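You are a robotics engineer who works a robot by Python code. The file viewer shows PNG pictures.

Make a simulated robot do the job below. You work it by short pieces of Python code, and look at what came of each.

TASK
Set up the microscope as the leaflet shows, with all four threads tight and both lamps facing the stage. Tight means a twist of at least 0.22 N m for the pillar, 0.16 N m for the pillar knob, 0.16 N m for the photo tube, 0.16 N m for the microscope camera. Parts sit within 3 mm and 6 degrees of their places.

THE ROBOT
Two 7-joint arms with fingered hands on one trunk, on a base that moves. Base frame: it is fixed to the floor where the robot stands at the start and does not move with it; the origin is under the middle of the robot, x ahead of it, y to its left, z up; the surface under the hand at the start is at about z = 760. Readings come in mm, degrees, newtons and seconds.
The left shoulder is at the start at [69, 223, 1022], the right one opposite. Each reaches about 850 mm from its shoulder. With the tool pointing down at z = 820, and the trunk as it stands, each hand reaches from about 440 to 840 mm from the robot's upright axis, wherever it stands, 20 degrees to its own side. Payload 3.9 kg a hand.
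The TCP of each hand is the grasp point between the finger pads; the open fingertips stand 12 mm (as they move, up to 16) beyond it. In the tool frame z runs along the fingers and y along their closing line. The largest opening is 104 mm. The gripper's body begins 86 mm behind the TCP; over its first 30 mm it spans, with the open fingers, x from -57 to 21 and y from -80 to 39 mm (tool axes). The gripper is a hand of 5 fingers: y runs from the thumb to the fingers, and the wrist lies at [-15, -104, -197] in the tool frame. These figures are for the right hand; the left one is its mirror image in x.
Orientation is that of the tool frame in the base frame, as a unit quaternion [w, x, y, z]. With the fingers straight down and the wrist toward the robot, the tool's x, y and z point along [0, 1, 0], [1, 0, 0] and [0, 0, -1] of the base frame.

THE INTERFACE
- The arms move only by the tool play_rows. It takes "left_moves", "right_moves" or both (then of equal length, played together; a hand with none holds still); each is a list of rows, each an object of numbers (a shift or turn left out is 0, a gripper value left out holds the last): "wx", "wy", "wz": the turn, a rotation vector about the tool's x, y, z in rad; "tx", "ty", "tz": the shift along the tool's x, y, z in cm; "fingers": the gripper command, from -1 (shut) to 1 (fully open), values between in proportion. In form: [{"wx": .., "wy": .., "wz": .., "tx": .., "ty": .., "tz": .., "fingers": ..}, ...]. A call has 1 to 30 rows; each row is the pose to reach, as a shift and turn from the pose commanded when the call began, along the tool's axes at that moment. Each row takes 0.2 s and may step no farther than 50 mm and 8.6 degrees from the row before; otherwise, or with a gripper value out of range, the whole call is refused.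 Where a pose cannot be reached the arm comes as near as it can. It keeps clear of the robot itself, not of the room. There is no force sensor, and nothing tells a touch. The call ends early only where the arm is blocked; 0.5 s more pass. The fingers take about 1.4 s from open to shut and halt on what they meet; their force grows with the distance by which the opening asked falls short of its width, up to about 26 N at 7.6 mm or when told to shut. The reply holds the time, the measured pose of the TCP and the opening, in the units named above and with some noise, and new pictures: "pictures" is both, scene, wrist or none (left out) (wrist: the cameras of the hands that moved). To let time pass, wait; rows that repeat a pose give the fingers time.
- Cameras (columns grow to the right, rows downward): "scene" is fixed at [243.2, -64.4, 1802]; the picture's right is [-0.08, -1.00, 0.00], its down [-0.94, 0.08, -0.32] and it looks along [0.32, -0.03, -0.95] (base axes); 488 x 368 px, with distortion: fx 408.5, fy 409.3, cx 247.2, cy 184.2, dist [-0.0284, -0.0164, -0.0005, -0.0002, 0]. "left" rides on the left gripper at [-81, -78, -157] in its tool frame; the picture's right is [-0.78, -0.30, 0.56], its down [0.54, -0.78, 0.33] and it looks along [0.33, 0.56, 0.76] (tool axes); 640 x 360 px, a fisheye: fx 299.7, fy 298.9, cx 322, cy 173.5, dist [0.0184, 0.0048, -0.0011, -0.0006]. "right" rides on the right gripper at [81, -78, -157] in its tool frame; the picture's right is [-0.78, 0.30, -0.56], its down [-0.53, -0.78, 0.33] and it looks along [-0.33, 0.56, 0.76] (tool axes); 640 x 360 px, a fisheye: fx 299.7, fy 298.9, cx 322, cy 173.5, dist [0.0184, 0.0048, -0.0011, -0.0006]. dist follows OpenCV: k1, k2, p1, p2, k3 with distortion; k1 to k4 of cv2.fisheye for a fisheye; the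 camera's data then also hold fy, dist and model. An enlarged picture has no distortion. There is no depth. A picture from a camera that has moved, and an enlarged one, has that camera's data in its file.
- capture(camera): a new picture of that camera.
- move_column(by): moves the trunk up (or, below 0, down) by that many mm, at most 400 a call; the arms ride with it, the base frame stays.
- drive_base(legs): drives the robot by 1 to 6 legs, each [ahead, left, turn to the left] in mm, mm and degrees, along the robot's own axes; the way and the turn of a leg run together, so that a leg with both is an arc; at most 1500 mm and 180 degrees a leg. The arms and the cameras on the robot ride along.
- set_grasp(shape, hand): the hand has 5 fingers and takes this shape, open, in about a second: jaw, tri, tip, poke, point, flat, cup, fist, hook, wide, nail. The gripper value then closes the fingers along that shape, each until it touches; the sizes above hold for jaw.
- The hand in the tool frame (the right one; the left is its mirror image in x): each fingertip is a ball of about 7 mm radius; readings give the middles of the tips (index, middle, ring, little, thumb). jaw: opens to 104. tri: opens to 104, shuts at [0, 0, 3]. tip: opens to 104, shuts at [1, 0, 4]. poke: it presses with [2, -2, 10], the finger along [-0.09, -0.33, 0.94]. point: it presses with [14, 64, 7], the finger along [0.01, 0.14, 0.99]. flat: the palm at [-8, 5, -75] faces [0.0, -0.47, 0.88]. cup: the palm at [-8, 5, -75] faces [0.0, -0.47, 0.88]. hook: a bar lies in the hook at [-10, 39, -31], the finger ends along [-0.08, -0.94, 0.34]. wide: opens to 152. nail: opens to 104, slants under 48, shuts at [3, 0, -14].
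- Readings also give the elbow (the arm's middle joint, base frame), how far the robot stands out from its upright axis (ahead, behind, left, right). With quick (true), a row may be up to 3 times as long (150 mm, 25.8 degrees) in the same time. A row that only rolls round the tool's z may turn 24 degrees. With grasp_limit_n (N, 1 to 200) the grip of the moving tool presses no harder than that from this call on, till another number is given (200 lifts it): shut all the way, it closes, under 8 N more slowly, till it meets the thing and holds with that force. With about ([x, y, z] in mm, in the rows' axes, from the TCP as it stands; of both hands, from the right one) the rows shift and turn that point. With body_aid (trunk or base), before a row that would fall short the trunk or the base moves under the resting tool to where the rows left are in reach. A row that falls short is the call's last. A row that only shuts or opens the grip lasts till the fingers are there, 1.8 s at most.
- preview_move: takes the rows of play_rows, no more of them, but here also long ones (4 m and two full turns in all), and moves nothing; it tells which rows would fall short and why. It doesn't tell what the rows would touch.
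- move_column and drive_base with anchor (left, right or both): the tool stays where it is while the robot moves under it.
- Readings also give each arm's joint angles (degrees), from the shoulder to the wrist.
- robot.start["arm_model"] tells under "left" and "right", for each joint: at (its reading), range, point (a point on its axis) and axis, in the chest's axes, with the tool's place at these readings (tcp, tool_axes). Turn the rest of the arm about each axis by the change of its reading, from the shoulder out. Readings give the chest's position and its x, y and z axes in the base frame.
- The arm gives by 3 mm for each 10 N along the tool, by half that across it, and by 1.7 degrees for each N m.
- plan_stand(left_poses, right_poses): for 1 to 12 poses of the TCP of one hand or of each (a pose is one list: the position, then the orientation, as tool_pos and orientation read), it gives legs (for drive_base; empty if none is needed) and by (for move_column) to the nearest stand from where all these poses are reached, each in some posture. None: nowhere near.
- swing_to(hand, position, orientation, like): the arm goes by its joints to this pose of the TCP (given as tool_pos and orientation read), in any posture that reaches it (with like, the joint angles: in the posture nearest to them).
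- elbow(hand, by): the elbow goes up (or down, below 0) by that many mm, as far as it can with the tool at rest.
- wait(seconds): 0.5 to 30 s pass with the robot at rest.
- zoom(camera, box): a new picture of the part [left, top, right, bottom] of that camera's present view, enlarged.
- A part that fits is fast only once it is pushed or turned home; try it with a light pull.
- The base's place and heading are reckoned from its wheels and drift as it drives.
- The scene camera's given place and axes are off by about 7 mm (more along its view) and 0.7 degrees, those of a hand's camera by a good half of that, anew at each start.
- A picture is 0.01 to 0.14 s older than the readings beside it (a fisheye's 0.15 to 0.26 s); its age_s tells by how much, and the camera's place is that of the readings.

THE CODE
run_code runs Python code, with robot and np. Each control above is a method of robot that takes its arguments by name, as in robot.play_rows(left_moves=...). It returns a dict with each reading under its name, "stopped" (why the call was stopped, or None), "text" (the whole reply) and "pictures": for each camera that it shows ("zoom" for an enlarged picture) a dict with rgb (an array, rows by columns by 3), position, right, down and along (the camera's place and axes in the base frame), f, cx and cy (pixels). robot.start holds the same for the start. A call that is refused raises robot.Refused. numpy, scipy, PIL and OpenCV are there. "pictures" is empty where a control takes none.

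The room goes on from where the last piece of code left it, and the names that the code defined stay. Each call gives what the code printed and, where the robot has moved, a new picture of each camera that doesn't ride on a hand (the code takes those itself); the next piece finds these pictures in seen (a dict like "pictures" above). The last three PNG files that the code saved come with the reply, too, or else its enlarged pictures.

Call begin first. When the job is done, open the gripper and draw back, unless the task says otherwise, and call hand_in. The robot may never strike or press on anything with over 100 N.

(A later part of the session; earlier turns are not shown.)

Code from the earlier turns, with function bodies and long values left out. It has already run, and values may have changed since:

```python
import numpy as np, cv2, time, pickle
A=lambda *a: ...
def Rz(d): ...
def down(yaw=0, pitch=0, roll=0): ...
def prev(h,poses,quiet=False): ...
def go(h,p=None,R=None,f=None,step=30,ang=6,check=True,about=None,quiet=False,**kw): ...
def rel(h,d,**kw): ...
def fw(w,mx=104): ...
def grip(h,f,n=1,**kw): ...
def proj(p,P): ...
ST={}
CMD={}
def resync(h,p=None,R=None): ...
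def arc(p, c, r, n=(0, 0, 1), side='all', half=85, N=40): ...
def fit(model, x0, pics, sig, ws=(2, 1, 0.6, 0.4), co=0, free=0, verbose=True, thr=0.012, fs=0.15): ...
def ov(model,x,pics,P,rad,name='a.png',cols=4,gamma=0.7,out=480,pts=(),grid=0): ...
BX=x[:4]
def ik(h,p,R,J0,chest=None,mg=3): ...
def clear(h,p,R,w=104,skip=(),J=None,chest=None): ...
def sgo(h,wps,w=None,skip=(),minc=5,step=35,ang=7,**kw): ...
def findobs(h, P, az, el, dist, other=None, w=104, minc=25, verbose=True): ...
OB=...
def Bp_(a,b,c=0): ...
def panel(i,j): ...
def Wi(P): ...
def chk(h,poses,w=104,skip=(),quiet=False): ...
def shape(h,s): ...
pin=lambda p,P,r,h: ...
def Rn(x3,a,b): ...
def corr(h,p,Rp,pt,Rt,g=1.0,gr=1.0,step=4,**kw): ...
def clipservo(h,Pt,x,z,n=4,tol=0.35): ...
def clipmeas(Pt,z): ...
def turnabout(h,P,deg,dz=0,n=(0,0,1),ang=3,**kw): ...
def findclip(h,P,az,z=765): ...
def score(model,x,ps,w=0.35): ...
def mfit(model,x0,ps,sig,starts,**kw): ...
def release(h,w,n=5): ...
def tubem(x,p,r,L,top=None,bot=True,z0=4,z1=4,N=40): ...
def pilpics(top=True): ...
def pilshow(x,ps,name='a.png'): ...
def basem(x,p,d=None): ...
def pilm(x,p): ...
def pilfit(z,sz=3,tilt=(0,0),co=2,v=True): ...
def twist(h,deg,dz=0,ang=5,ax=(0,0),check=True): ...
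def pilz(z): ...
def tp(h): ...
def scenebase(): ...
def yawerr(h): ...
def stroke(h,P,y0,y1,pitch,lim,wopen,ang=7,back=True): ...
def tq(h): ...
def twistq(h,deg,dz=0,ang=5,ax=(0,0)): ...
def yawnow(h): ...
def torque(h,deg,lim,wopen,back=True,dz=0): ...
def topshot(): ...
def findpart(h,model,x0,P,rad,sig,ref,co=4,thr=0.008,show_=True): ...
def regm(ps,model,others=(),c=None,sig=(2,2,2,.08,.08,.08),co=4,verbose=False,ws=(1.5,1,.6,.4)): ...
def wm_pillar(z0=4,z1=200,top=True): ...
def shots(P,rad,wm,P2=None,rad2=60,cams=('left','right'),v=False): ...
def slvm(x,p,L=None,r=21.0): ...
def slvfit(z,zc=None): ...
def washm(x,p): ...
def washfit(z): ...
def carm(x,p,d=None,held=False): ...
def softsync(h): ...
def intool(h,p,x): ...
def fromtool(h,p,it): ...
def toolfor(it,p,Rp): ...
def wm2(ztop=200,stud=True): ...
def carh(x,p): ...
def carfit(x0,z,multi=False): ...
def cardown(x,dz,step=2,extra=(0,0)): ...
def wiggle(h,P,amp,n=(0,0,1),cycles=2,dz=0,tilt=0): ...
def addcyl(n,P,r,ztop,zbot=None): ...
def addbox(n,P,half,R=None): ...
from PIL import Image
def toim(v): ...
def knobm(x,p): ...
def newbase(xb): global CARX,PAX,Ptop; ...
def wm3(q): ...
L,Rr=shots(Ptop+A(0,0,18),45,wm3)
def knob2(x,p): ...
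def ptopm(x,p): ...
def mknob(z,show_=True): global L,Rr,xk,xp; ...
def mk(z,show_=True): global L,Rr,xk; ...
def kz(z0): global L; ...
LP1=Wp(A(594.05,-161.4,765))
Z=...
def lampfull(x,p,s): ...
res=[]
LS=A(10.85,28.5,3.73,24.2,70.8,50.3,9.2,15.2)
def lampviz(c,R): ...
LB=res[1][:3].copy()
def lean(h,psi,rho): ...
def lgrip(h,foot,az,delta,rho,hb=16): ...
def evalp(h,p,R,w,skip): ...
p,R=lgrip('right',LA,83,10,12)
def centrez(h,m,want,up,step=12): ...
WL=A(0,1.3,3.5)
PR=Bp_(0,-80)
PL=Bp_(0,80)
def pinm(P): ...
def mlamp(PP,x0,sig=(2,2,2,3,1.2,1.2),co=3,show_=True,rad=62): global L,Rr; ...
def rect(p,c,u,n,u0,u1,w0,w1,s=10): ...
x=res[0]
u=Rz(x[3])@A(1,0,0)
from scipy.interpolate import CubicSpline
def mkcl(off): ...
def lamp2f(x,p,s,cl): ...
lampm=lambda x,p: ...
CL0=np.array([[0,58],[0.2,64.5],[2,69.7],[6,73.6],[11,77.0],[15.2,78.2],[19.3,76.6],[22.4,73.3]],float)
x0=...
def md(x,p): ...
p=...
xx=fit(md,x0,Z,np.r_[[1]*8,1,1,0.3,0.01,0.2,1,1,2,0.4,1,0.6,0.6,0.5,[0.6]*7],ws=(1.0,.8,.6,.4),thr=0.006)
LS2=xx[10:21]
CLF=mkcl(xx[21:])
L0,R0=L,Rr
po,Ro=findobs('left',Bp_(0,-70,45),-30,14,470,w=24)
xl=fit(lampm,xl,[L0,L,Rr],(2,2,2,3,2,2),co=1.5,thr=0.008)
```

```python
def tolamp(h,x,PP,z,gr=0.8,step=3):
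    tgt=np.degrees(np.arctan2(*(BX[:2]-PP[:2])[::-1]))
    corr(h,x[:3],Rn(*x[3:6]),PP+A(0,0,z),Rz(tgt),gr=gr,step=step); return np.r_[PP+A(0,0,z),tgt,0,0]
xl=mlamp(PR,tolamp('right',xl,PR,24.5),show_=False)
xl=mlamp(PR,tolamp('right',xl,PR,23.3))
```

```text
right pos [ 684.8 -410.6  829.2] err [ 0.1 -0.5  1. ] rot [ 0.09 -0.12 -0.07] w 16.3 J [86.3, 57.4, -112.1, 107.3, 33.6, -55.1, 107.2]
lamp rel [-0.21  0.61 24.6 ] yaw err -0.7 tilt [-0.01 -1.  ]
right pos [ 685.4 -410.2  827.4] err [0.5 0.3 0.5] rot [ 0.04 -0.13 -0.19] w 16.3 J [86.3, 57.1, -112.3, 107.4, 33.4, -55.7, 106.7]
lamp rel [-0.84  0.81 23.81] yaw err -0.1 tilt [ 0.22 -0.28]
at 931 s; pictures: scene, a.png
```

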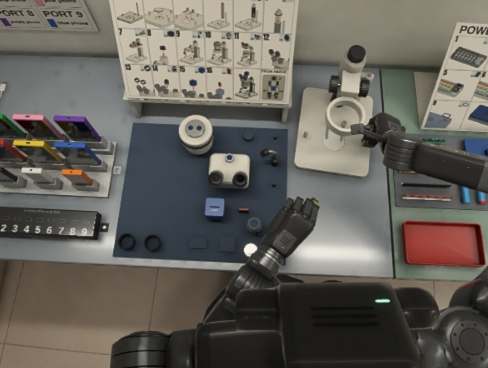

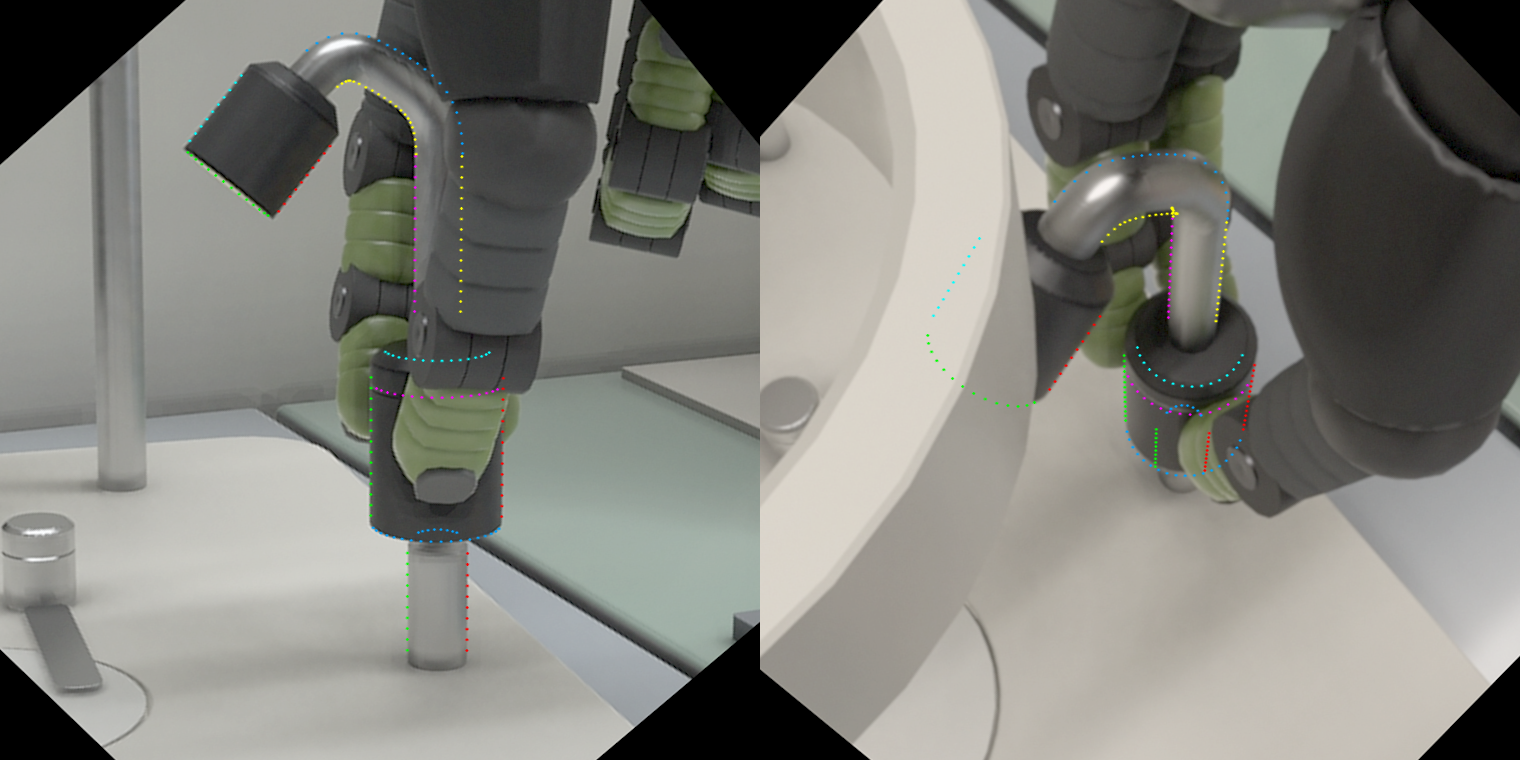

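```python
xl=mlamp(PR,tolamp('right',xl,PR,18.5,step=2),show_=False)
if xl[2]-PR[2]<20:
    xl=mlamp(PR,tolamp('right',xl,PR,9,gr=0.5),show_=False)
    xl=mlamp(PR,tolamp('right',xl,PR,1.5,gr=0.5))
```

```text
right pos [ 685.4 -410.7  822.1] err [-0.3  0.5  0.5] rot [ 0.26  0.05 -0.29] w 16.8 J [85.7, 56.8, -112.3, 106.7, 33.0, -55.2, 106.8]
lamp rel [ 0.28 -0.17 19.66] yaw err 0.6 tilt [ 1.24 -0.68]
right pos [ 685.7 -410.3  811.5] err [0.5 0.6 0.5] rot [ 0.03  0.3  -0.05] w 17.7 J [84.6, 55.9, -113.4, 105.7, 30.3, -54.7, 109.1]
lamp rel [-0.18 -0.07  8.77] yaw err 0.9 tilt [ 0.48 -0.73]
right pos [ 685.4 -410.6  802.4] err [ 0.1  0.  -1.3] rot [ 0.11 -0.03  0.06] w 17.7 J [83.2, 55.3, -113.2, 105.4, 28.3, -55.3, 110.8]
lamp rel [-0.81  0.21  1.62] yaw err 1.2 tilt [ 0.1  -0.01]
at 935 s; pictures: scene, a.png
```

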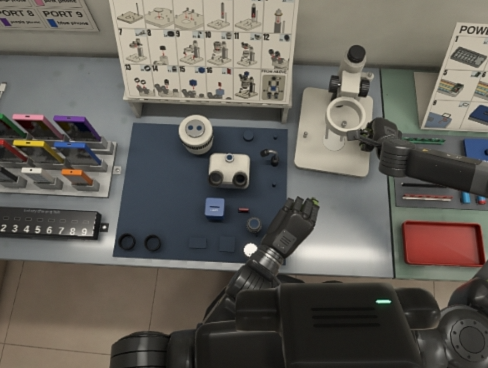

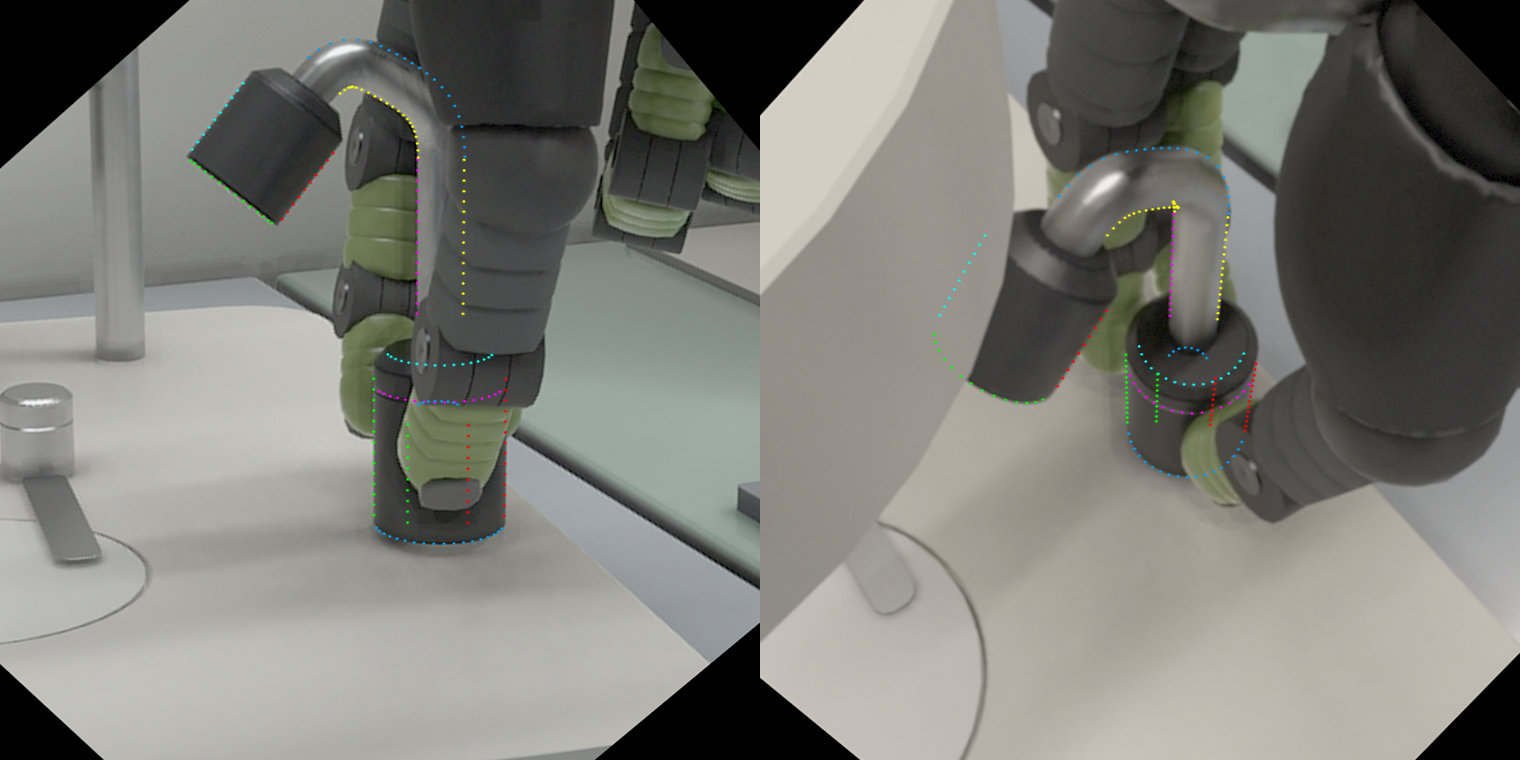

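```python
turnabout('right',xl[:3],-1.0,dz=-3.5)
xl=mlamp(PR,np.r_[PR,xl[3]-1,0,0],show_=False)
rel('right',A(0,0,1.2),quiet=True)
release('right',42,n=5)
xl=mlamp(PR,xl)
```

```text
right pos [ 685.2 -410.5  802. ] err [-0.1  0.1  1.8] rot [-0.03 -0.07  0.06] w 17.7 J [82.6, 55.0, -113.0, 105.2, 27.8, -55.9, 111.9]
lamp rel [-0.7  -0.21  0.11] yaw err 0.7 tilt [0.   0.03]
right width 40.5
lamp rel [-0.68 -0.11 -0.03] yaw err 0.7 tilt [0.07 0.05]
at 940 s; pictures: scene, a.png
```

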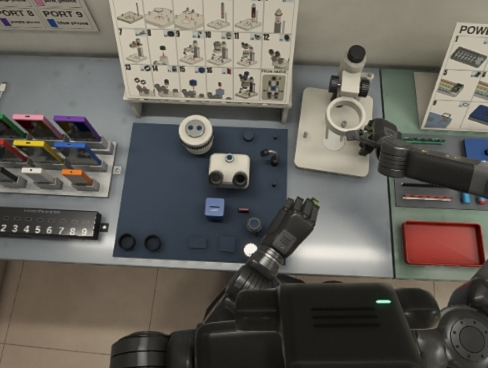

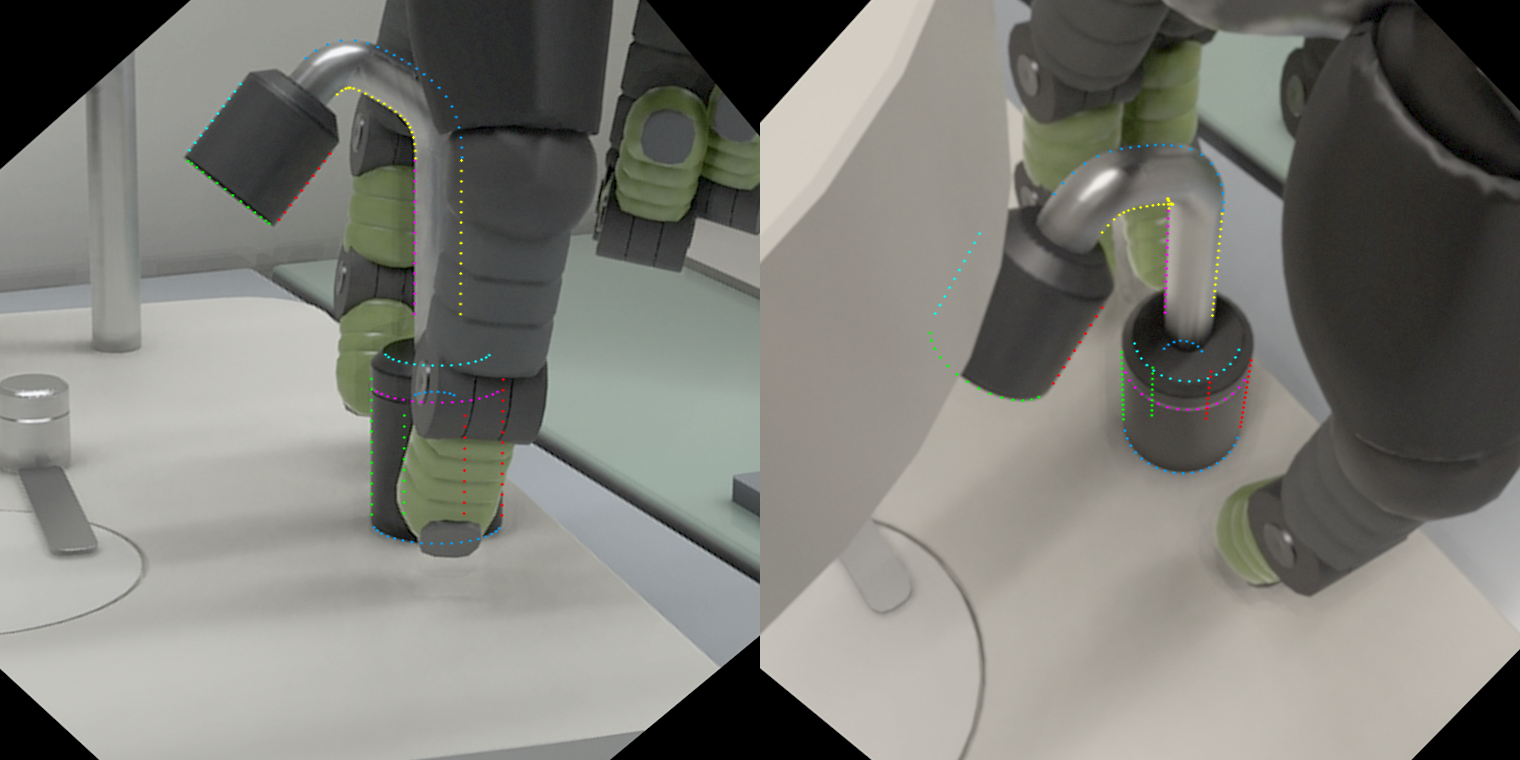

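```python
c,C=CMD['right']; ux=C[:,0].copy(); ux[2]=0; ux/=np.linalg.norm(ux)
go('right',c-ux*15+A(0,0,25),step=10); go('right',c-ux*35+A(0,0,100),step=20)
def addlamp(n,P,az):
    u=Rz(az)@A(1,0,0); addcyl(n,Wi(P),11,P[2]+31,P[2]); addcyl(n+'n',Wi(P),5,P[2]+75,P[2]); addcyl(n+'b',Wi(P+u*12),9,P[2]+83,P[2]+65); addcyl(n+'h',Wi(P+u*29),13,P[2]+80,P[2]+52)
addlamp('lampR',PR,BX[3]+90)
po,Ro=findobs('left',LB+A(0,0,40),-55,30,500,w=24)
sgo('left',[(A(500,-100,980),CMD['left'][1]),(po,Ro)],w=24)
p,R=lgrip('right',LB,83,15,6)
for a in (0,40,80,100,115):
    Q=Rz(a); pp=LB+Q@(p-LB); print(a,clear('right',pp,Q@R,40,('lamp2','lampn2','lamph2','mat','table')),ik('right',pp,Q@R,ST['r']['right_joint angles']))
for az in (170,185,200):
  for rho in (8,14):
    p2,R2=lgrip('left',LB,az,10,rho); q2,Q2=lgrip('left',PL,BX[3]-90,10,rho)
    print(az,rho,clear('left',p2,R2,42,('lamp2','lampn2','lamph2','mat','table')),ik('left',p2,R2,ST['r']['left_joint angles']),clear('left',q2,Q2,42,('pinL','stand')),ik('left',q2,Q2,ST['r']['left_joint angles']))
```

```text
right pos [ 677.4 -425.2  826.8] err [-1.1 -1.2  0.4] rot [-0.02 -0.07 -0.03] w 40.5 J [85.3, 59.1, -112.2, 109.0, 30.5, -57.0, 108.4]
right pos [ 668.9 -443.2  901.7] err [-0.6 -1.4  0.3] rot [-0.02 -0.07 -0.03] w 40.5 J [95.2, 66.2, -110.3, 115.6, 41.2, -61.1, 98.5]
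obs [549. 140. 932.] ((114.5, 'phones', 61), 446, array([ 26.,  86., -37., 121., 112., -35., -50.]), (50, -90)) 62
clearance (90.6, 'tubes', 40, 7, 12) other arm 191
PREVIEW: left hand would fall short: row 3, 4, 5, 6, 7, 8, 9, 10, 11, 12 (row 3: joint 4 at its end (1 is at the shoulder); short by 4.0 mm and 0.0 degrees; another posture of the arm reaches the last pose; with body_aid the robot looks for a place from which the rows are in reach)
left fingertips at the last pose, as now bent (base frame): [[558.0, 123.0, 933.0], [545.0, 155.0, 977.0], [555.0, 167.0, 986.0], [563.0, 176.0, 993.0], [540.0, 157.0, 924.0]]
Traceback (most recent call last):
  File "code143", line 8, in <module>
    sgo('left',[(A(500,-100,980),CMD['left'][1]),(po,Ro)],w=24)
    ~~~^^^^^^^^^^^^^^^^^^^^^^^^^^^^^^^^^^^^^^^^^^^^^^^^^^^^^^^^
Stop: preview
at 942 s; pictures: scene
```

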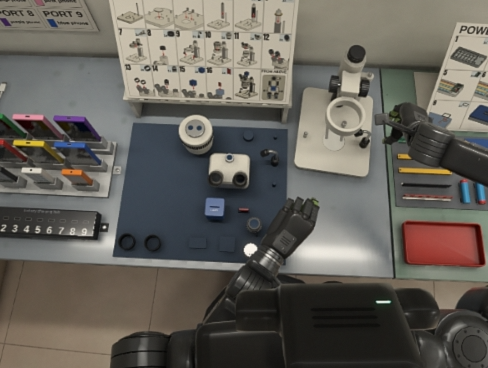

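```python
sgo('left',[(A(570,-170,960),CMD['left'][1]),(A(620,-20,980),Ro),(po,Ro)],w=24)
p,R=lgrip('right',LB,83,15,6)
for a in (0,40,80,100,115):
    Q=Rz(a); pp=LB+Q@(p-LB); print(a,clear('right',pp,Q@R,40,('lamp2','lampn2','lamph2','mat','table')),ik('right',pp,Q@R,ST['r']['right_joint angles']))
for az in (170,185,200):
  for rho in (8,14):
    p2,R2=lgrip('left',LB,az,10,rho); q2,Q2=lgrip('left',PL,BX[3]-90,10,rho)
    print(az,rho,clear('left',p2,R2,42,('lamp2','lampn2','lamph2','mat','table')),ik('left',p2,R2,ST['r']['left_joint angles']),clear('left',q2,Q2,42,('pinL','stand')),ik('left',q2,Q2,ST['r']['left_joint angles']))
```

```text
clearance (92.3, 'tubes', 40, 4, 16) other arm 161
left pos [548.1 141.4 933.6] err [-1.2  1.1  1.2] rot [-0.22  0.04  0.03] w 23.7 J [8.1, 85.9, -18.4, 121.5, 111.5, -36.3, -49.1]
0 (22.9, 'peg1', 42) (array([  79.1079,   17.6225, -109.9258,   96.3897,   36.0681,  -77.9323,  120.0664]), True)
40 (26.1, 'peg1', 42) (array([  84.1242,   26.984 , -115.9393,   98.5352,   35.233 ,  -44.8424,   86.972 ]), True)
80 (13.7, 'stand', 41) (array([ 100.678 ,   16.1345, -144.    ,   85.8775,  -12.994 ,    5.8254,  124.5015]), True)
100 (-1.0, 'ring', 62) (array([  98.3187,   14.061 , -143.183 ,   75.2989,   -1.6284,   25.2623,   97.6649]), True)
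115 (-2.0, 'ring', 62) (array([  95.872 ,   10.9726, -142.4823,   65.8936,   -3.2082,   39.9561,   87.9528]), True)
170 8 (11.3, 'stand', 3) (array([ 54.8542,   7.3107, -55.1204,  58.5863,  78.311 , -74.417 , -53.3651]), True) (9.9, 'ledge', 28) (array([ 46.0008, -10.6801, -49.2154,  64.2266,   4.2658, -70.312 ,  50.4319]), True)
170 14 (11.4, 'stand', 3) (array([ 57.3827,   4.0793, -54.6913,  49.3481,  82.2024, -78.1101, -55.7765]), True) (9.9, 'ledge', 28) (array([ 44.1192,  -8.3925, -47.3739,  67.0134,   7.5558, -66.6635,  50.6833]), True)
185 8 (14.3, 'stand', 3) (array([ 50.4822,  11.2949, -54.0659,  69.2971,  70.1619, -67.8329, -34.6415]), True) (9.9, 'ledge', 28) (array([ 46.0008, -10.6801, -49.2154,  64.2266,   4.2658, -70.312 ,  50.4319]), True)
185 14 (13.3, 'head', 46) (array([ 52.1841,   9.3804, -53.1276,  62.4585,  75.6979, -70.5652, -37.2947]), True) (9.9, 'ledge', 28) (array([ 44.1192,  -8.3925, -47.3739,  67.0134,   7.5558, -66.6635,  50.6833]), True)
200 8 (19.1, 'head', 46) (array([ 46.4337,  13.6329, -53.2268,  78.0531,  58.5502, -63.6731, -14.7307]), True) (9.9, 'ledge', 28) (array([ 46.0008, -10.6801, -49.2154,  64.2266,   4.2658, -70.312 ,  50.4319]), True)
200 14 (15.5, 'head', 47) (array([ 47.4867,  12.9625, -52.0819,  73.1845,  65.6422, -64.5537, -17.7579]), True) (9.9, 'ledge', 28) (array([ 44.1192,  -8.3925, -47.3739,  67.0134,   7.5558, -66.6635,  50.6833]), True)
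at 946 s; pictures: scene
```

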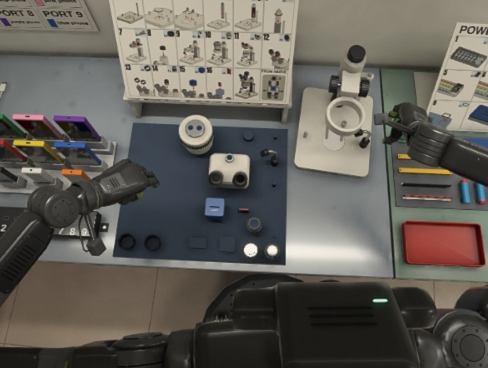

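```python
p,R=lgrip('right',LB,83,30,4)
for a in (0,40,80,87,95):
    Q=Rz(a); pp=LB+Q@(p-LB); print(a,clear('right',pp,Q@R,40,('lamp2','lampn2','lamph2','mat','table')),clear('right',pp+A(0,0,60),Q@R,40,('lamp2','lampn2','lamph2','mat','table')))
for dl in (10,18,25,32):
  for rho in (8,14):
    p2,R2=lgrip('left',LB,168,dl,rho); q2,Q2=lgrip('left',PL,BX[3]-90,dl,rho)
    print(dl,rho,clear('left',p2,R2,42,('lamp2','lampn2','lamph2','mat','table')),[clear('left',q2+A(0,0,dz),Q2,42,('pinL','stand')) for dz in (0,35,70)],ik('left',q2,Q2,ST['r']['left_joint angles'])[0].round())
print(OB['ledge'])
```

```text
0 (21.3, 'stand', 13) (47.2, 'tubes', 44)
40 (21.6, 'peg1', 42) (54.1, 'head', 0)
80 (18.4, 'stand', 41) (38.6, 'head', 1)
87 (15.9, 'stand', 41) (36.8, 'head', 1)
95 (13.8, 'stand', 41) (35.1, 'head', 2)
10 8 (11.0, 'stand', 3) [(9.9, 'ledge', 28), (12.3, 'ledge', 26), (26.6, 'ledge', 26)] [ 46. -11. -49.  64.   4. -70.  50.]
10 14 (11.1, 'stand', 3) [(9.9, 'ledge', 28), (11.1, 'ledge', 26), (23.2, 'ledge', 26)] [ 44.  -8. -47.  67.   8. -67.  51.]
18 8 (12.2, 'stand', 3) [(15.0, 'ledge', 28), (15.5, 'ledge', 26), (25.4, 'ring', 48)] [ 45. -13. -48.  63.  -2. -74.  58.]
18 14 (12.5, 'stand', 3) [(12.9, 'ledge', 18), (15.5, 'ledge', 26), (26.1, 'ledge', 26)] [ 43. -11. -46.  67.   0. -70.  59.]
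25 8 (13.8, 'stand', 3) [(16.6, 'ledge', 18), (17.7, 'ledge', 16), (20.5, 'ring', 48)] [ 45. -16. -47.  61.  -7. -76.  64.]
25 14 (13.2, 'head', 46) [(15.4, 'ledge', 17), (16.3, 'ledge', 16), (23.7, 'ledge', 3)] [ 42. -13. -45.  66.  -6. -73.  65.]
32 8 (15.7, 'stand', 3) [(13.1, 'ring', 52), (13.2, 'ring', 51), (15.5, 'ring', 48)] [ 45. -19. -46.  58. -12. -79.  70.]
32 14 (13.8, 'head', 46) [(14.4, 'ledge', 6), (14.4, 'ledge', 6), (20.0, 'ring', 44)] [ 41. -16. -44.  64. -12. -76.  71.]
('box', array([888.0894, -15.0747, 817.    ]), array([[ 0.9919,  0.1271,  0.    ],
       [-0.1271,  0.9919, -0.    ],
       [-0.    ,  0.    ,  1.    ]]), array([ 90., 220.,  55.]))
at 946 s; pictures: none, as the robot has not moved
```

```python
p,R=lgrip('right',LB,83,26,4,hb=17)
sgo('right',[(A(590,-400,980),CMD['right'][1]),(A(590,-260,980),R),(p+A(-20,0,130),R)],w=42); resync('right',p+A(0,0,110),R)
def fl(h,x,s=3,show_=False,hb=17): return findpart(h,lampm,x,x[:3]+A(0,0,40)+Rz(x[3])@A(10,0,0),65,[s,s,0.3,3,0.3,0.3],(0,0,hb),show_=show_,co=s+1)
x,m=fl('right',np.r_[LB,83,0,0])
centrez('right',m,WL,40,step=15)
x,m=fl('right',x)
centrez('right',m,WL,0,step=10)
x,m=fl('right',x,show_=True)
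```

```text
clearance (50.0, 'ring', 0, 1, 12) other arm 171
right pos [ 637.3 -165.5  917.3] err [ 1.4 -0.5  1.8] rot [-0.15 -0.12  0.02] w 40.5 J [94.5, 16.2, -104.6, 105.9, 55.8, -94.6, 127.3]
right pos [ 657.5 -165.   897.2] err [ 1.6 -0.   1.7] rot [-0.05 -0.07  0.03] w 40.5 J [91.9, 15.8, -104.6, 101.5, 53.2, -92.7, 124.7]
fit [ 656.7  -168.44  765.04   83.26   -0.03   -0.06] med [0.11] n [142] 
in tool [ -7.9   2.2 113.7] tips [[8.6, 28.8, 4.0], [-9.4, 27.9, 3.6], [-0.4, -29.1, 2.0]]
right pos [ 657.  -164.4  826.2] err [0.5 1.2 1.2] rot [-0.05 -0.07  0.03] w 40.5 J [84.2, 14.2, -108.3, 96.6, 45.7, -88.3, 126.6]
fit [ 657.19 -166.56  764.99   83.26    0.03    0.02] med [0.08] n [146] 
in tool [-3.2  0.3 42.7] tips [[8.6, 28.8, 4.0], [-9.4, 27.9, 3.6], [-0.4, -29.1, 2.0]]
right pos [ 655.2 -163.9  786.4] err [-0.3  1.6  0.7] rot [-0.15 -0.12  0.02] w 40.5 J [80.9, 12.9, -111.0, 93.4, 42.6, -85.4, 128.4]
fit [ 656.95 -166.31  765.03   83.06    0.05    0.06] med [0.08] n [132] 
in tool [0.3 2.3 5. ] tips [[8.6, 28.8, 4.0], [-9.4, 27.9, 3.6], [-0.4, -29.1, 2.0]]
at 955 s; pictures: scene, a.png
```

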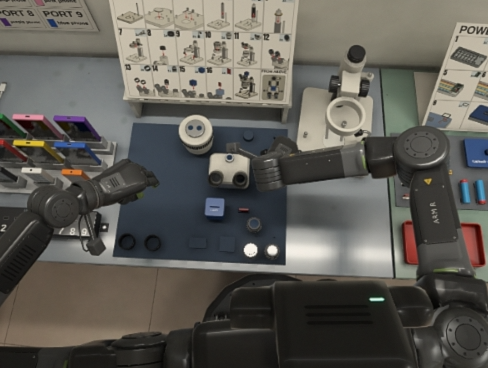

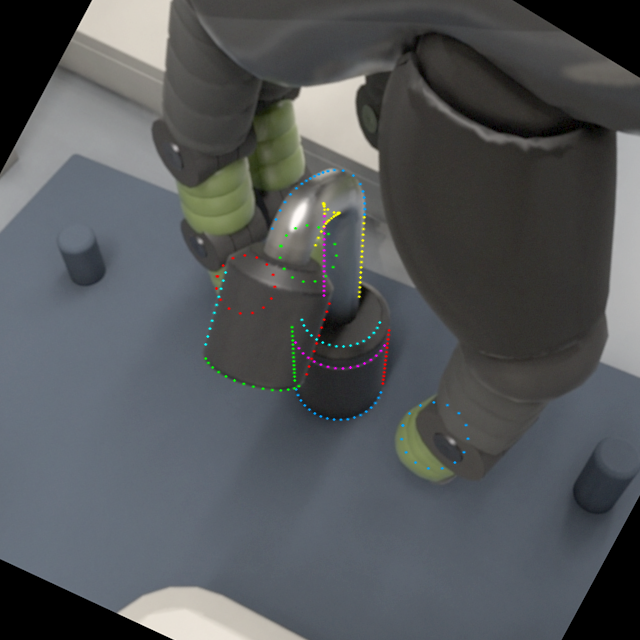

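```python
centrez('right',m,WL,0.5,step=5)
c,C=CMD['right']; Pax=c+C@WL
wps=[(Pax+Rz(a)@(c-Pax),Rz(a)@C) for a in (30,60,90)]
print(prev('right',wps)); chk('right',wps,w=24,skip=('lamp2','lampn2','lamph2','mat','table'))
grip('right',fw(28),grasp_limit_n=8)
grip('right',-1,n=2,grasp_limit_n=8)
turnabout('right',Pax,90,ang=5)
release('right',42,n=5)
x,m=fl('right',x+A(0,0,0,90,0,0),show_=True)
```

```text
right pos [ 656.3 -166.2  785.7] err [-0.3 -0.5  1. ] rot [-0.15 -0.12  0.02] w 40.5 J [80.8, 13.0, -111.1, 93.1, 42.5, -85.2, 128.2]
True
clearance (18.5, 'ring', 70, 2, 3) other arm 167
right width 27.7 tips [[9.0, 20.0, 4.2], [-8.8, 19.5, 3.0], [-24.5, -7.4, -56.2], [-36.5, -7.7, -62.1], [-0.2, -21.1, 2.6]]
right width 17.8 tips [[9.2, 13.6, 4.8], [-7.7, 14.9, 3.2], [-24.4, -7.3, -63.1], [-35.4, -7.0, -68.4], [-0.3, -16.5, 2.5]]
right pos [ 656.8 -166.9  784.9] err [-0.5  0.5  0.2] rot [ 0.1  -0.09 -0.03] w 15.6 J [95.3, 23.3, -131.8, 89.1, 90.5, -12.2, 11.6]
right width 40.8
fit [ 656.92 -167.89  765.09  168.6     0.12    0.15] med [0.15] n [125] 
in tool [-0.6  0.6  2.9] tips [[9.3, 27.0, 3.9], [-8.0, 28.4, 4.2], [-0.4, -28.3, 3.1]]
at 966 s; pictures: scene, a.png
```

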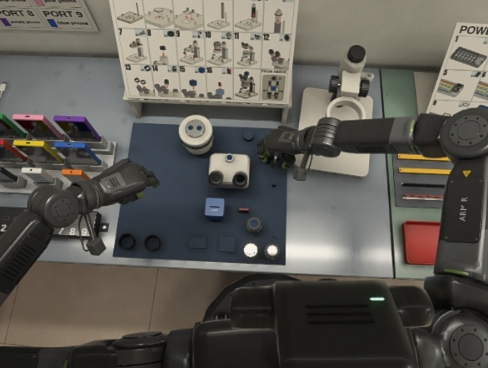

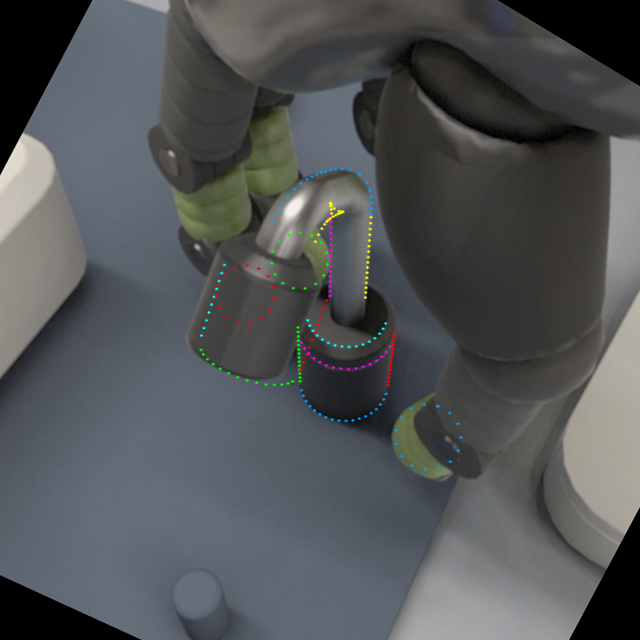

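```python
x,m=fl('right',x+A(0,0,0,-6,0,0))
XB=x.copy()
rel('right',A(0,0,105),step=15)
for k in ('lamp2','lampn2','lamph2'): del OB[k]
addlamp('lampB',LB,XB[3])
c,C=CMD['right']
sgo('right',[(A(610,-170,930),C),(A(570,-290,960),down(10))],w=42)
q2,Q2=lgrip('left',PL,BX[3]-90,20,10)
for az,el,d in ((20,20,330),(10,20,330),(0,15,330),(30,25,330),(20,25,400)):
    try: print(az,el,d,findobs('right',PL+A(0,0,40),az,el,d,w=42))
    except Exception as e: print(az,'ERR',e)
```

```text
fit [ 656.74 -167.98  765.08  164.39    0.09    0.16] med [0.1] n [153] 
in tool [-0.5  0.4  2.9] tips [[9.3, 27.0, 3.9], [-8.0, 28.4, 4.2], [-0.4, -28.3, 3.1]]
right pos [ 657.8 -167.5  890.4] err [ 0.5 -0.1  0.7] rot [ 0.1  -0.09 -0.03] w 40.8 J [100.4, 31.5, -118.0, 97.2, 92.8, -28.4, 9.1]
clearance (51.1, 'lampBb', 10, 0, 9) other arm 238
right pos [ 569.5 -288.5  959.9] err [-0.5  1.5 -0.1] rot [0.07 0.09 0.14] w 40.8 J [116.7, 51.8, -121.0, 135.2, 53.6, -63.0, 85.0]
obs [ 599. -390.  837.] ((37.0, 'stand', 40), 440, array([  86.,   74., -127.,  124.,  -27.,  -34.,   98.]), (50, -90)) 37
20 20 330 (array([ 599.3985, -389.7546,  837.3066]), array([[-0.422 ,  0.7955,  0.4349],
       [ 0.892 ,  0.45  ,  0.0424],
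       [-0.162 ,  0.4058, -0.8995]]))
obs [ 575. -363.  832.] ((48.6, 'table', 40), 394, array([  85.,   67., -132.,  131.,  -24.,  -57.,  105.]), (50, -90)) 43
10 20 330 (array([ 575.4265, -363.3776,  831.8643]), array([[-0.2391,  0.873 ,  0.4251],
       [ 0.9662,  0.2575,  0.0146],
       [-0.0967,  0.4142, -0.905 ]]))
obs [ 567. -347.  848.] ((60.1, 'ring', 15), 351, array([  89.,   46., -141.,  136.,  -17.,  -91.,   98.]), (50, -90)) 36
0 15 330 (array([ 566.7363, -347.0629,  847.9228]), array([[-0.148 ,  0.8439,  0.5157],
       [ 0.8885,  0.3425, -0.3054],
       [-0.4344,  0.413 , -0.8005]]))
obs [ 604. -395.  824.] ((26.1, 'stand', 40), 464, array([  71.,   77., -106.,  113.,  -12.,   -8.,  100.]), (50, -90)) 22
30 25 330 (array([ 604.0107, -394.8   ,  824.3382]), array([[-0.4303,  0.8771,  0.2135],
       [ 0.8771,  0.3503,  0.3287],
       [ 0.2135,  0.3287, -0.92  ]]))
obs [ 532. -404.  867.] ((85.5, 'table', 40), 461, array([ 100.,   91., -137.,  135.,   -8.,  -27.,   85.]), (50, -90)) 41
20 25 400 (array([ 532.1686, -403.9853,  866.8141]), array([[-0.3624,  0.8794,  0.3088],
       [ 0.9317,  0.3329,  0.1455],
       [ 0.0252,  0.3404, -0.9399]]))
at 971 s; pictures: scene, 1803_zoom.png
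```

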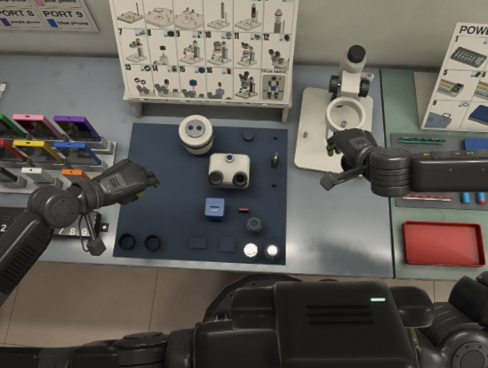

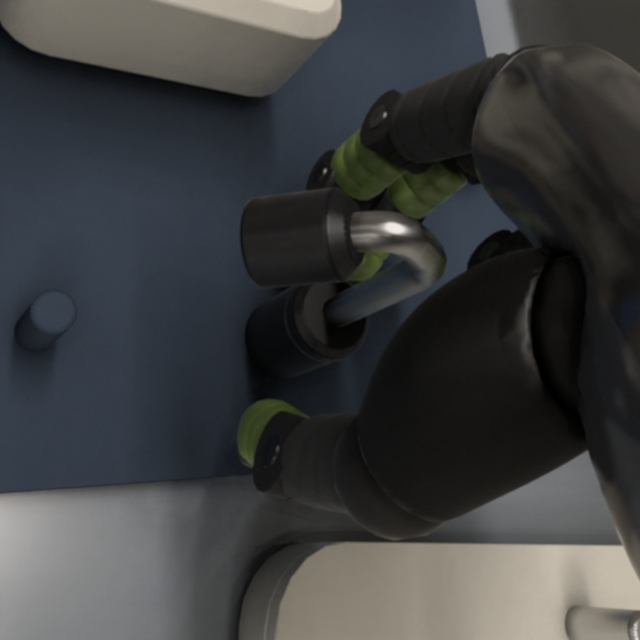

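```python
pr,Rr_=findobs('right',PL+A(0,0,40),24,20,400,w=42)
sgo('right',[(A(550,-400,950),down(15)),(pr,Rr_)],w=42)
shape('left','tri'); grip('left',fw(42))
p2,R2=lgrip('left',LB,164.4,20,10,hb=17)
sk=('lampB','lampBn','lampBb','lampBh','mat','table')
print(clear('left',p2,R2,42,sk))
sgo('left',[(A(600,30,1000),down(-70)),(p2+A(0,10,140),R2)],w=42); resync('left',p2+A(0,0,110),R2)
prev('left',[(p2,R2)])
x,m=fl('left',np.r_[LB,164.4,0,0],show_=True)
```

```text
obs [ 550. -426.  863.] ((80.4, 'table', 40), 472, array([ 102.,   91., -140.,  130.,  -26.,  -21.,   87.]), (50, -90)) 46
clearance (58.3, 'ring', 13, 0, 9) other arm 362
right pos [ 548.3 -426.3  862.2] err [-1.8 -0.8 -1.1] rot [ 0.17 -0.06  0.02] w 41.0 J [101.9, 90.7, -141.0, 130.2, -28.9, -21.1, 89.0]
left width 42.4 tips [[-9.1, 27.6, 4.0], [9.5, 28.8, 3.6], [24.8, -7.7, -54.7], [36.0, -7.8, -62.0], [-0.2, -29.2, 3.5]]
(11.5, 'stand', 3)
clearance (67.3, 'lampBb', 10, 9, 10) other arm 211
left pos [ 657.7 -155.1  926.9] err [ 0.1 -1.   1.5] rot [0.04 0.11 0.08] w 42.4 J [64.4, 12.6, -51.9, 73.5, 83.3, -84.5, -34.0]
left pos [ 657.3 -164.4  895.6] err [-0.3 -0.3  0.2] rot [ 0.03  0.11 -0.03] w 42.4 J [62.0, 11.3, -53.0, 71.3, 81.5, -81.8, -36.2]
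fit [ 658.72 -165.69  765.03  164.2    -0.04   -0.25] med [0.09] n [152] 
in tool [ 20.3   2.5 112. ] tips [[-9.1, 27.6, 4.0], [9.5, 28.8, 3.6], [-0.2, -29.2, 3.5]]
at 981 s; pictures: scene, a.png
```

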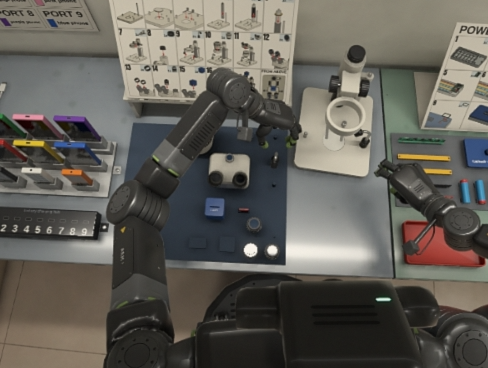

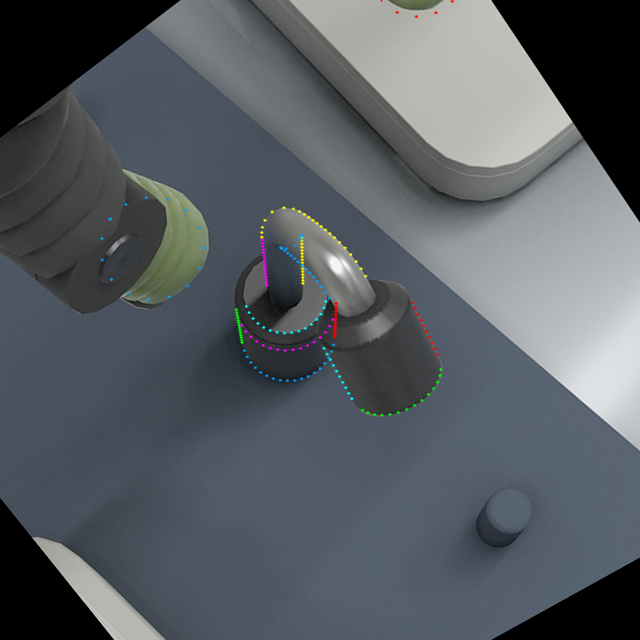

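```python
centrez('left',m,WL,40,step=15)
x,m=fl('left',x)
centrez('left',m,WL,0,step=10)
x,m=fl('left',x,show_=True)
```

```text
left pos [ 658.8 -164.2  825.4] err [-0.   1.   0.3] rot [-0.09  0.22 -0.02] w 42.4 J [56.9, 9.6, -54.4, 64.9, 79.1, -76.5, -43.5]
fit [ 658.63 -165.42  765.    163.96   -0.11   -0.31] med [0.07] n [147] 
in tool [ 6.4  0.9 42.9] tips [[-9.1, 27.6, 4.0], [9.5, 28.8, 3.6], [-0.2, -29.2, 3.5]]
left pos [ 657.9 -165.3  785. ] err [-0.3 -0.4 -0.2] rot [-0.09  0.22 -0.02] w 42.4 J [54.2, 8.3, -55.0, 60.5, 78.2, -73.4, -48.1]
fit [ 658.87 -167.1   764.99  164.17   -0.14   -0.33] med [0.1] n [157] 
in tool [0.9 1.4 2.7] tips [[-9.1, 27.6, 4.0], [9.5, 28.8, 3.6], [-0.2, -29.2, 3.5]]
at 985 s; pictures: scene, a.png
```

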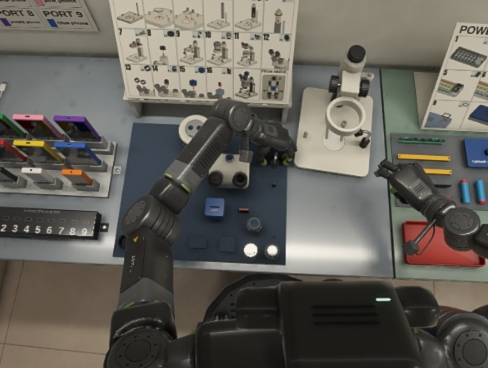

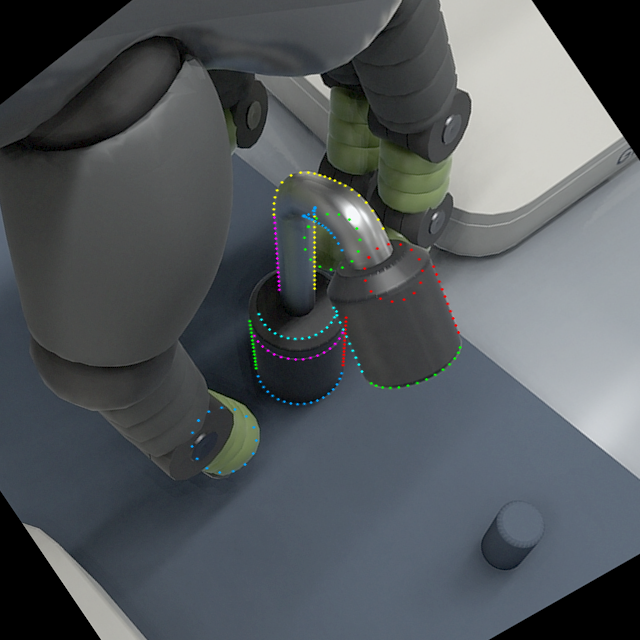

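```python
centrez('left',m,WL,0.3,step=5)
grip('left',fw(28),grasp_limit_n=10)
grip('left',-1,n=2,grasp_limit_n=10)
rel('left',A(0,0,28),step=4)
x1,m=findpart('left',lampm,x+A(0,0,28,0,0,0),x[:3]+A(-10,0,65),65,[2,2,2,4,1.5,1.5],(0,0,17))
for k in sk[:4]: del OB[k]
addcyl('peg2',Wi(LB),5,782,765)
```

```text
left pos [ 659.1 -164.9  785.1] err [-0.1  0.  -1.1] rot [0.04 0.11 0.08] w 42.4 J [54.4, 8.2, -54.9, 60.1, 78.2, -73.5, -48.3]
left width 28.4 tips [[-9.4, 21.5, 3.9], [9.7, 21.2, 3.6], [24.8, -7.7, -54.7], [36.0, -7.8, -62.0], [0.8, -21.5, 3.5]]
left width 16.6 tips [[-9.6, 13.8, 3.2], [8.5, 13.5, 3.4], [24.6, -7.0, -59.2], [35.8, -8.4, -64.6], [0.3, -15.5, 2.3]]
left pos [ 658.6 -166.1  813.3] err [-0.6 -1.2 -0.9] rot [ 0.05 -0.    0.09] w 16.1 J [56.0, 9.1, -54.1, 63.7, 78.4, -75.8, -44.8]
fit [ 659.73 -166.13  792.82  167.57   -0.97   -1.02] med [0.09] n [151] 
in tool [0.2 0.8 3.5] tips [[-9.6, 13.8, 3.2], [8.5, 13.5, 3.4], [0.3, -15.5, 2.3]]
at 990 s; pictures: scene, a.png
```

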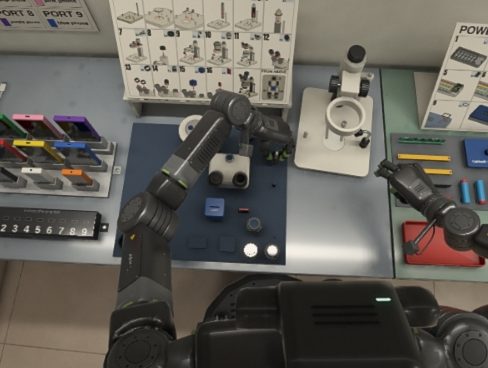

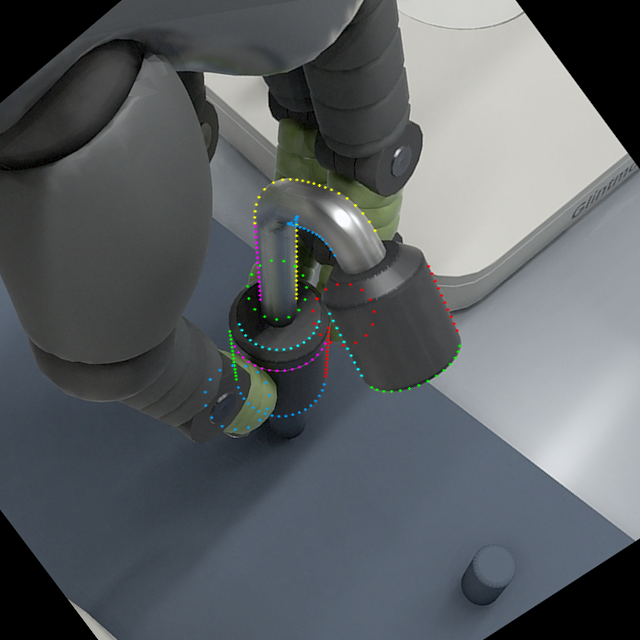

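```python
c,C=CMD['left']
def carry(c,C,x,pt,yaw):
    dR=Rz(yaw)@Rn(*x[3:6]).T; return A(pt)+dR@(c-x[:3]),dR@C
tg=BX[3]-90
w1=carry(c,C,x1,A(659,-170,820),x1[3]); w2=carry(c,C,x1,A(672,-205,818),tg+360-40); w3=carry(c,C,x1,PL+A(-25,12,36),tg); w4=carry(c,C,x1,PL+A(0,0,33),tg)
sgo('left',[w1,w2,w3,w4],w=18,skip=('pinL','peg2'),step=20,ang=6)
ST['hid']
xl=mlamp(PL,np.r_[PL+A(0,0,33),tg,0,0],sig=(3,3,2,3,1.5,1.5),co=4)
```

```text
clearance (13.3, 'ledge', 16, 19, 20) other arm 116
left pos [ 721.4 -256.4  836.9] err [-1.2 -1.2  1.6] rot [0.05 0.07 0.07] w 16.1 J [56.2, -3.9, -64.9, 71.2, 15.6, -75.2, 70.9]
lamp rel [-0.73 -0.95 34.25] yaw err 0.1 tilt [-0.03 -0.14]
at 995 s; pictures: scene, a.png
```

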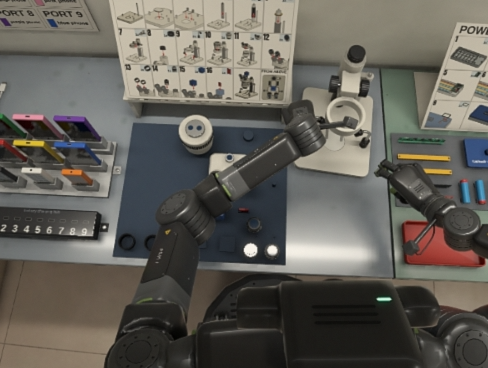

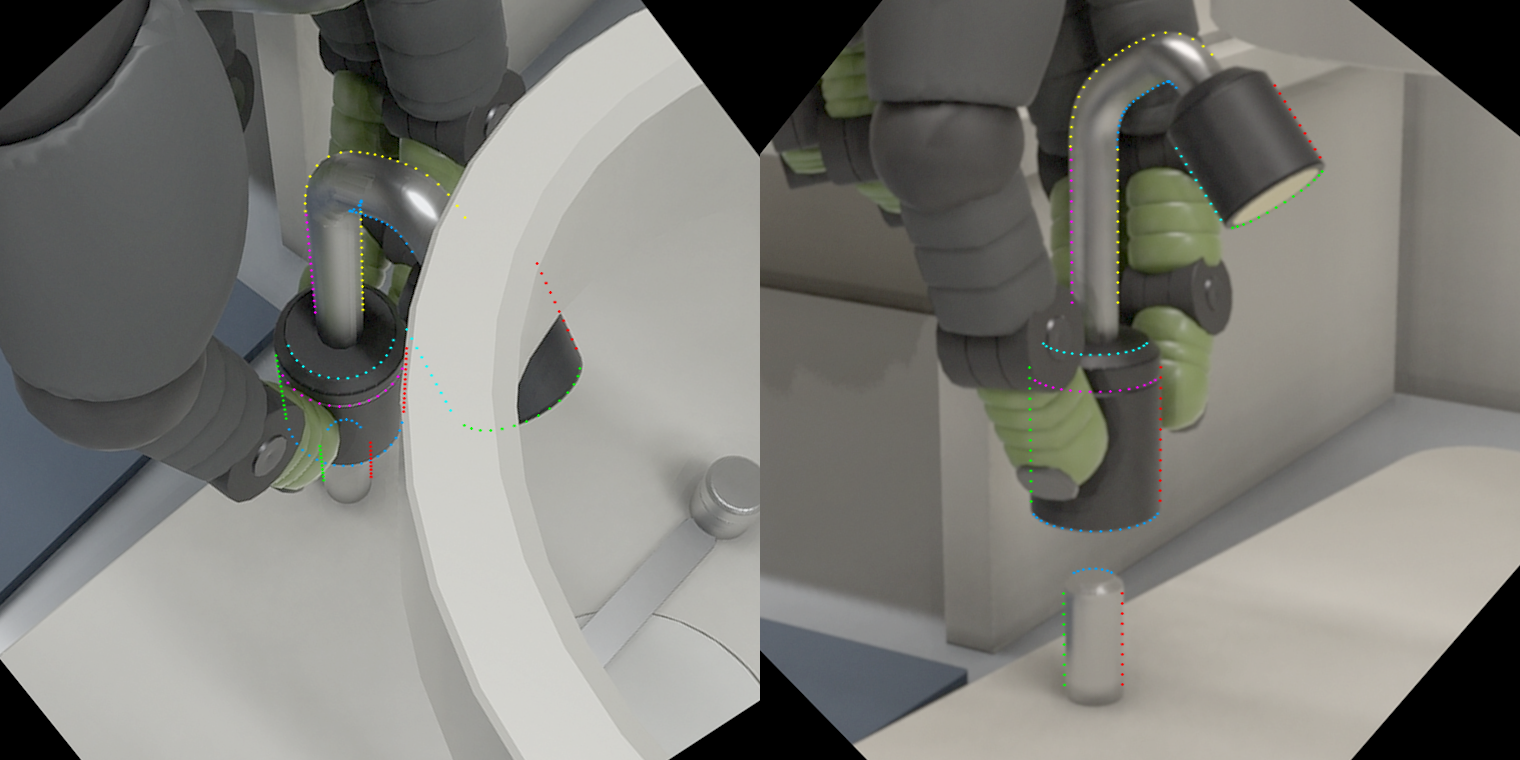

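```python
ST['hid']=('cpR','cpL','stud','pinR')
PLc=PL+A(0.1,-0.25,0)
xl=mlamp(PLc,tolamp('left',xl,PLc,24.2),show_=False)
if np.hypot(*(xl[:2]-PLc[:2]))>0.9: xl=mlamp(PLc,tolamp('left',xl,PLc,23.5),show_=False)
xl=mlamp(PLc,tolamp('left',xl,PLc,18.5,step=2),show_=False)
if xl[2]-PL[2]<20:
    xl=mlamp(PLc,tolamp('left',xl,PLc,9,gr=0.5),show_=False)
    xl=mlamp(PLc,tolamp('left',xl,PLc,1.5,gr=0.5))
```

```text
left pos [ 724.4 -256.3  825.5] err [ 1.  -1.9  0.2] rot [ 0.17 -0.13  0.09] w 15.9 J [59.8, -2.3, -72.0, 69.8, 20.2, -72.1, 76.0]
lamp rel [ 0.34 -0.88 23.47] yaw err 0.4 tilt [0.33 1.88]
left pos [ 722.9 -254.6  825.5] err [-0.1 -0.5  0.2] rot [-0.04  0.3   0.01] w 14.3 J [61.0, -2.4, -73.9, 69.4, 21.4, -72.1, 76.2]
lamp rel [ 0.3   0.34 22.7 ] yaw err -2.1 tilt [-1.21  0.24]
left pos [ 724.4 -254.8  821.1] err [ 1.4 -0.3 -0.1] rot [ 0.07  0.11 -0.29] w 15.3 J [64.6, -2.6, -79.2, 67.8, 25.8, -71.5, 80.6]
lamp rel [ 0.02 -0.15 18.45] yaw err 0.9 tilt [ 0.33 -1.15]
left pos [ 721.7 -254.3  811.2] err [-1.2 -0.1 -0.5] rot [0.25 0.17 0.17] w 15.4 J [66.3, -2.0, -84.1, 67.2, 28.3, -68.6, 84.0]
lamp rel [-0.6  -0.18  9.04] yaw err 1.2 tilt [-0.26  0.6 ]
left pos [ 723.  -254.9  804.3] err [-0.6 -0.8  0.1] rot [0.12 0.16 0.18] w 15.4 J [65.6, -2.1, -84.3, 66.3, 28.0, -67.4, 83.5]
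lamp rel [-0.62 -0.03  1.64] yaw err -3.1 tilt [-0.31  0.13]
at 1002 s; pictures: scene, a.png
```

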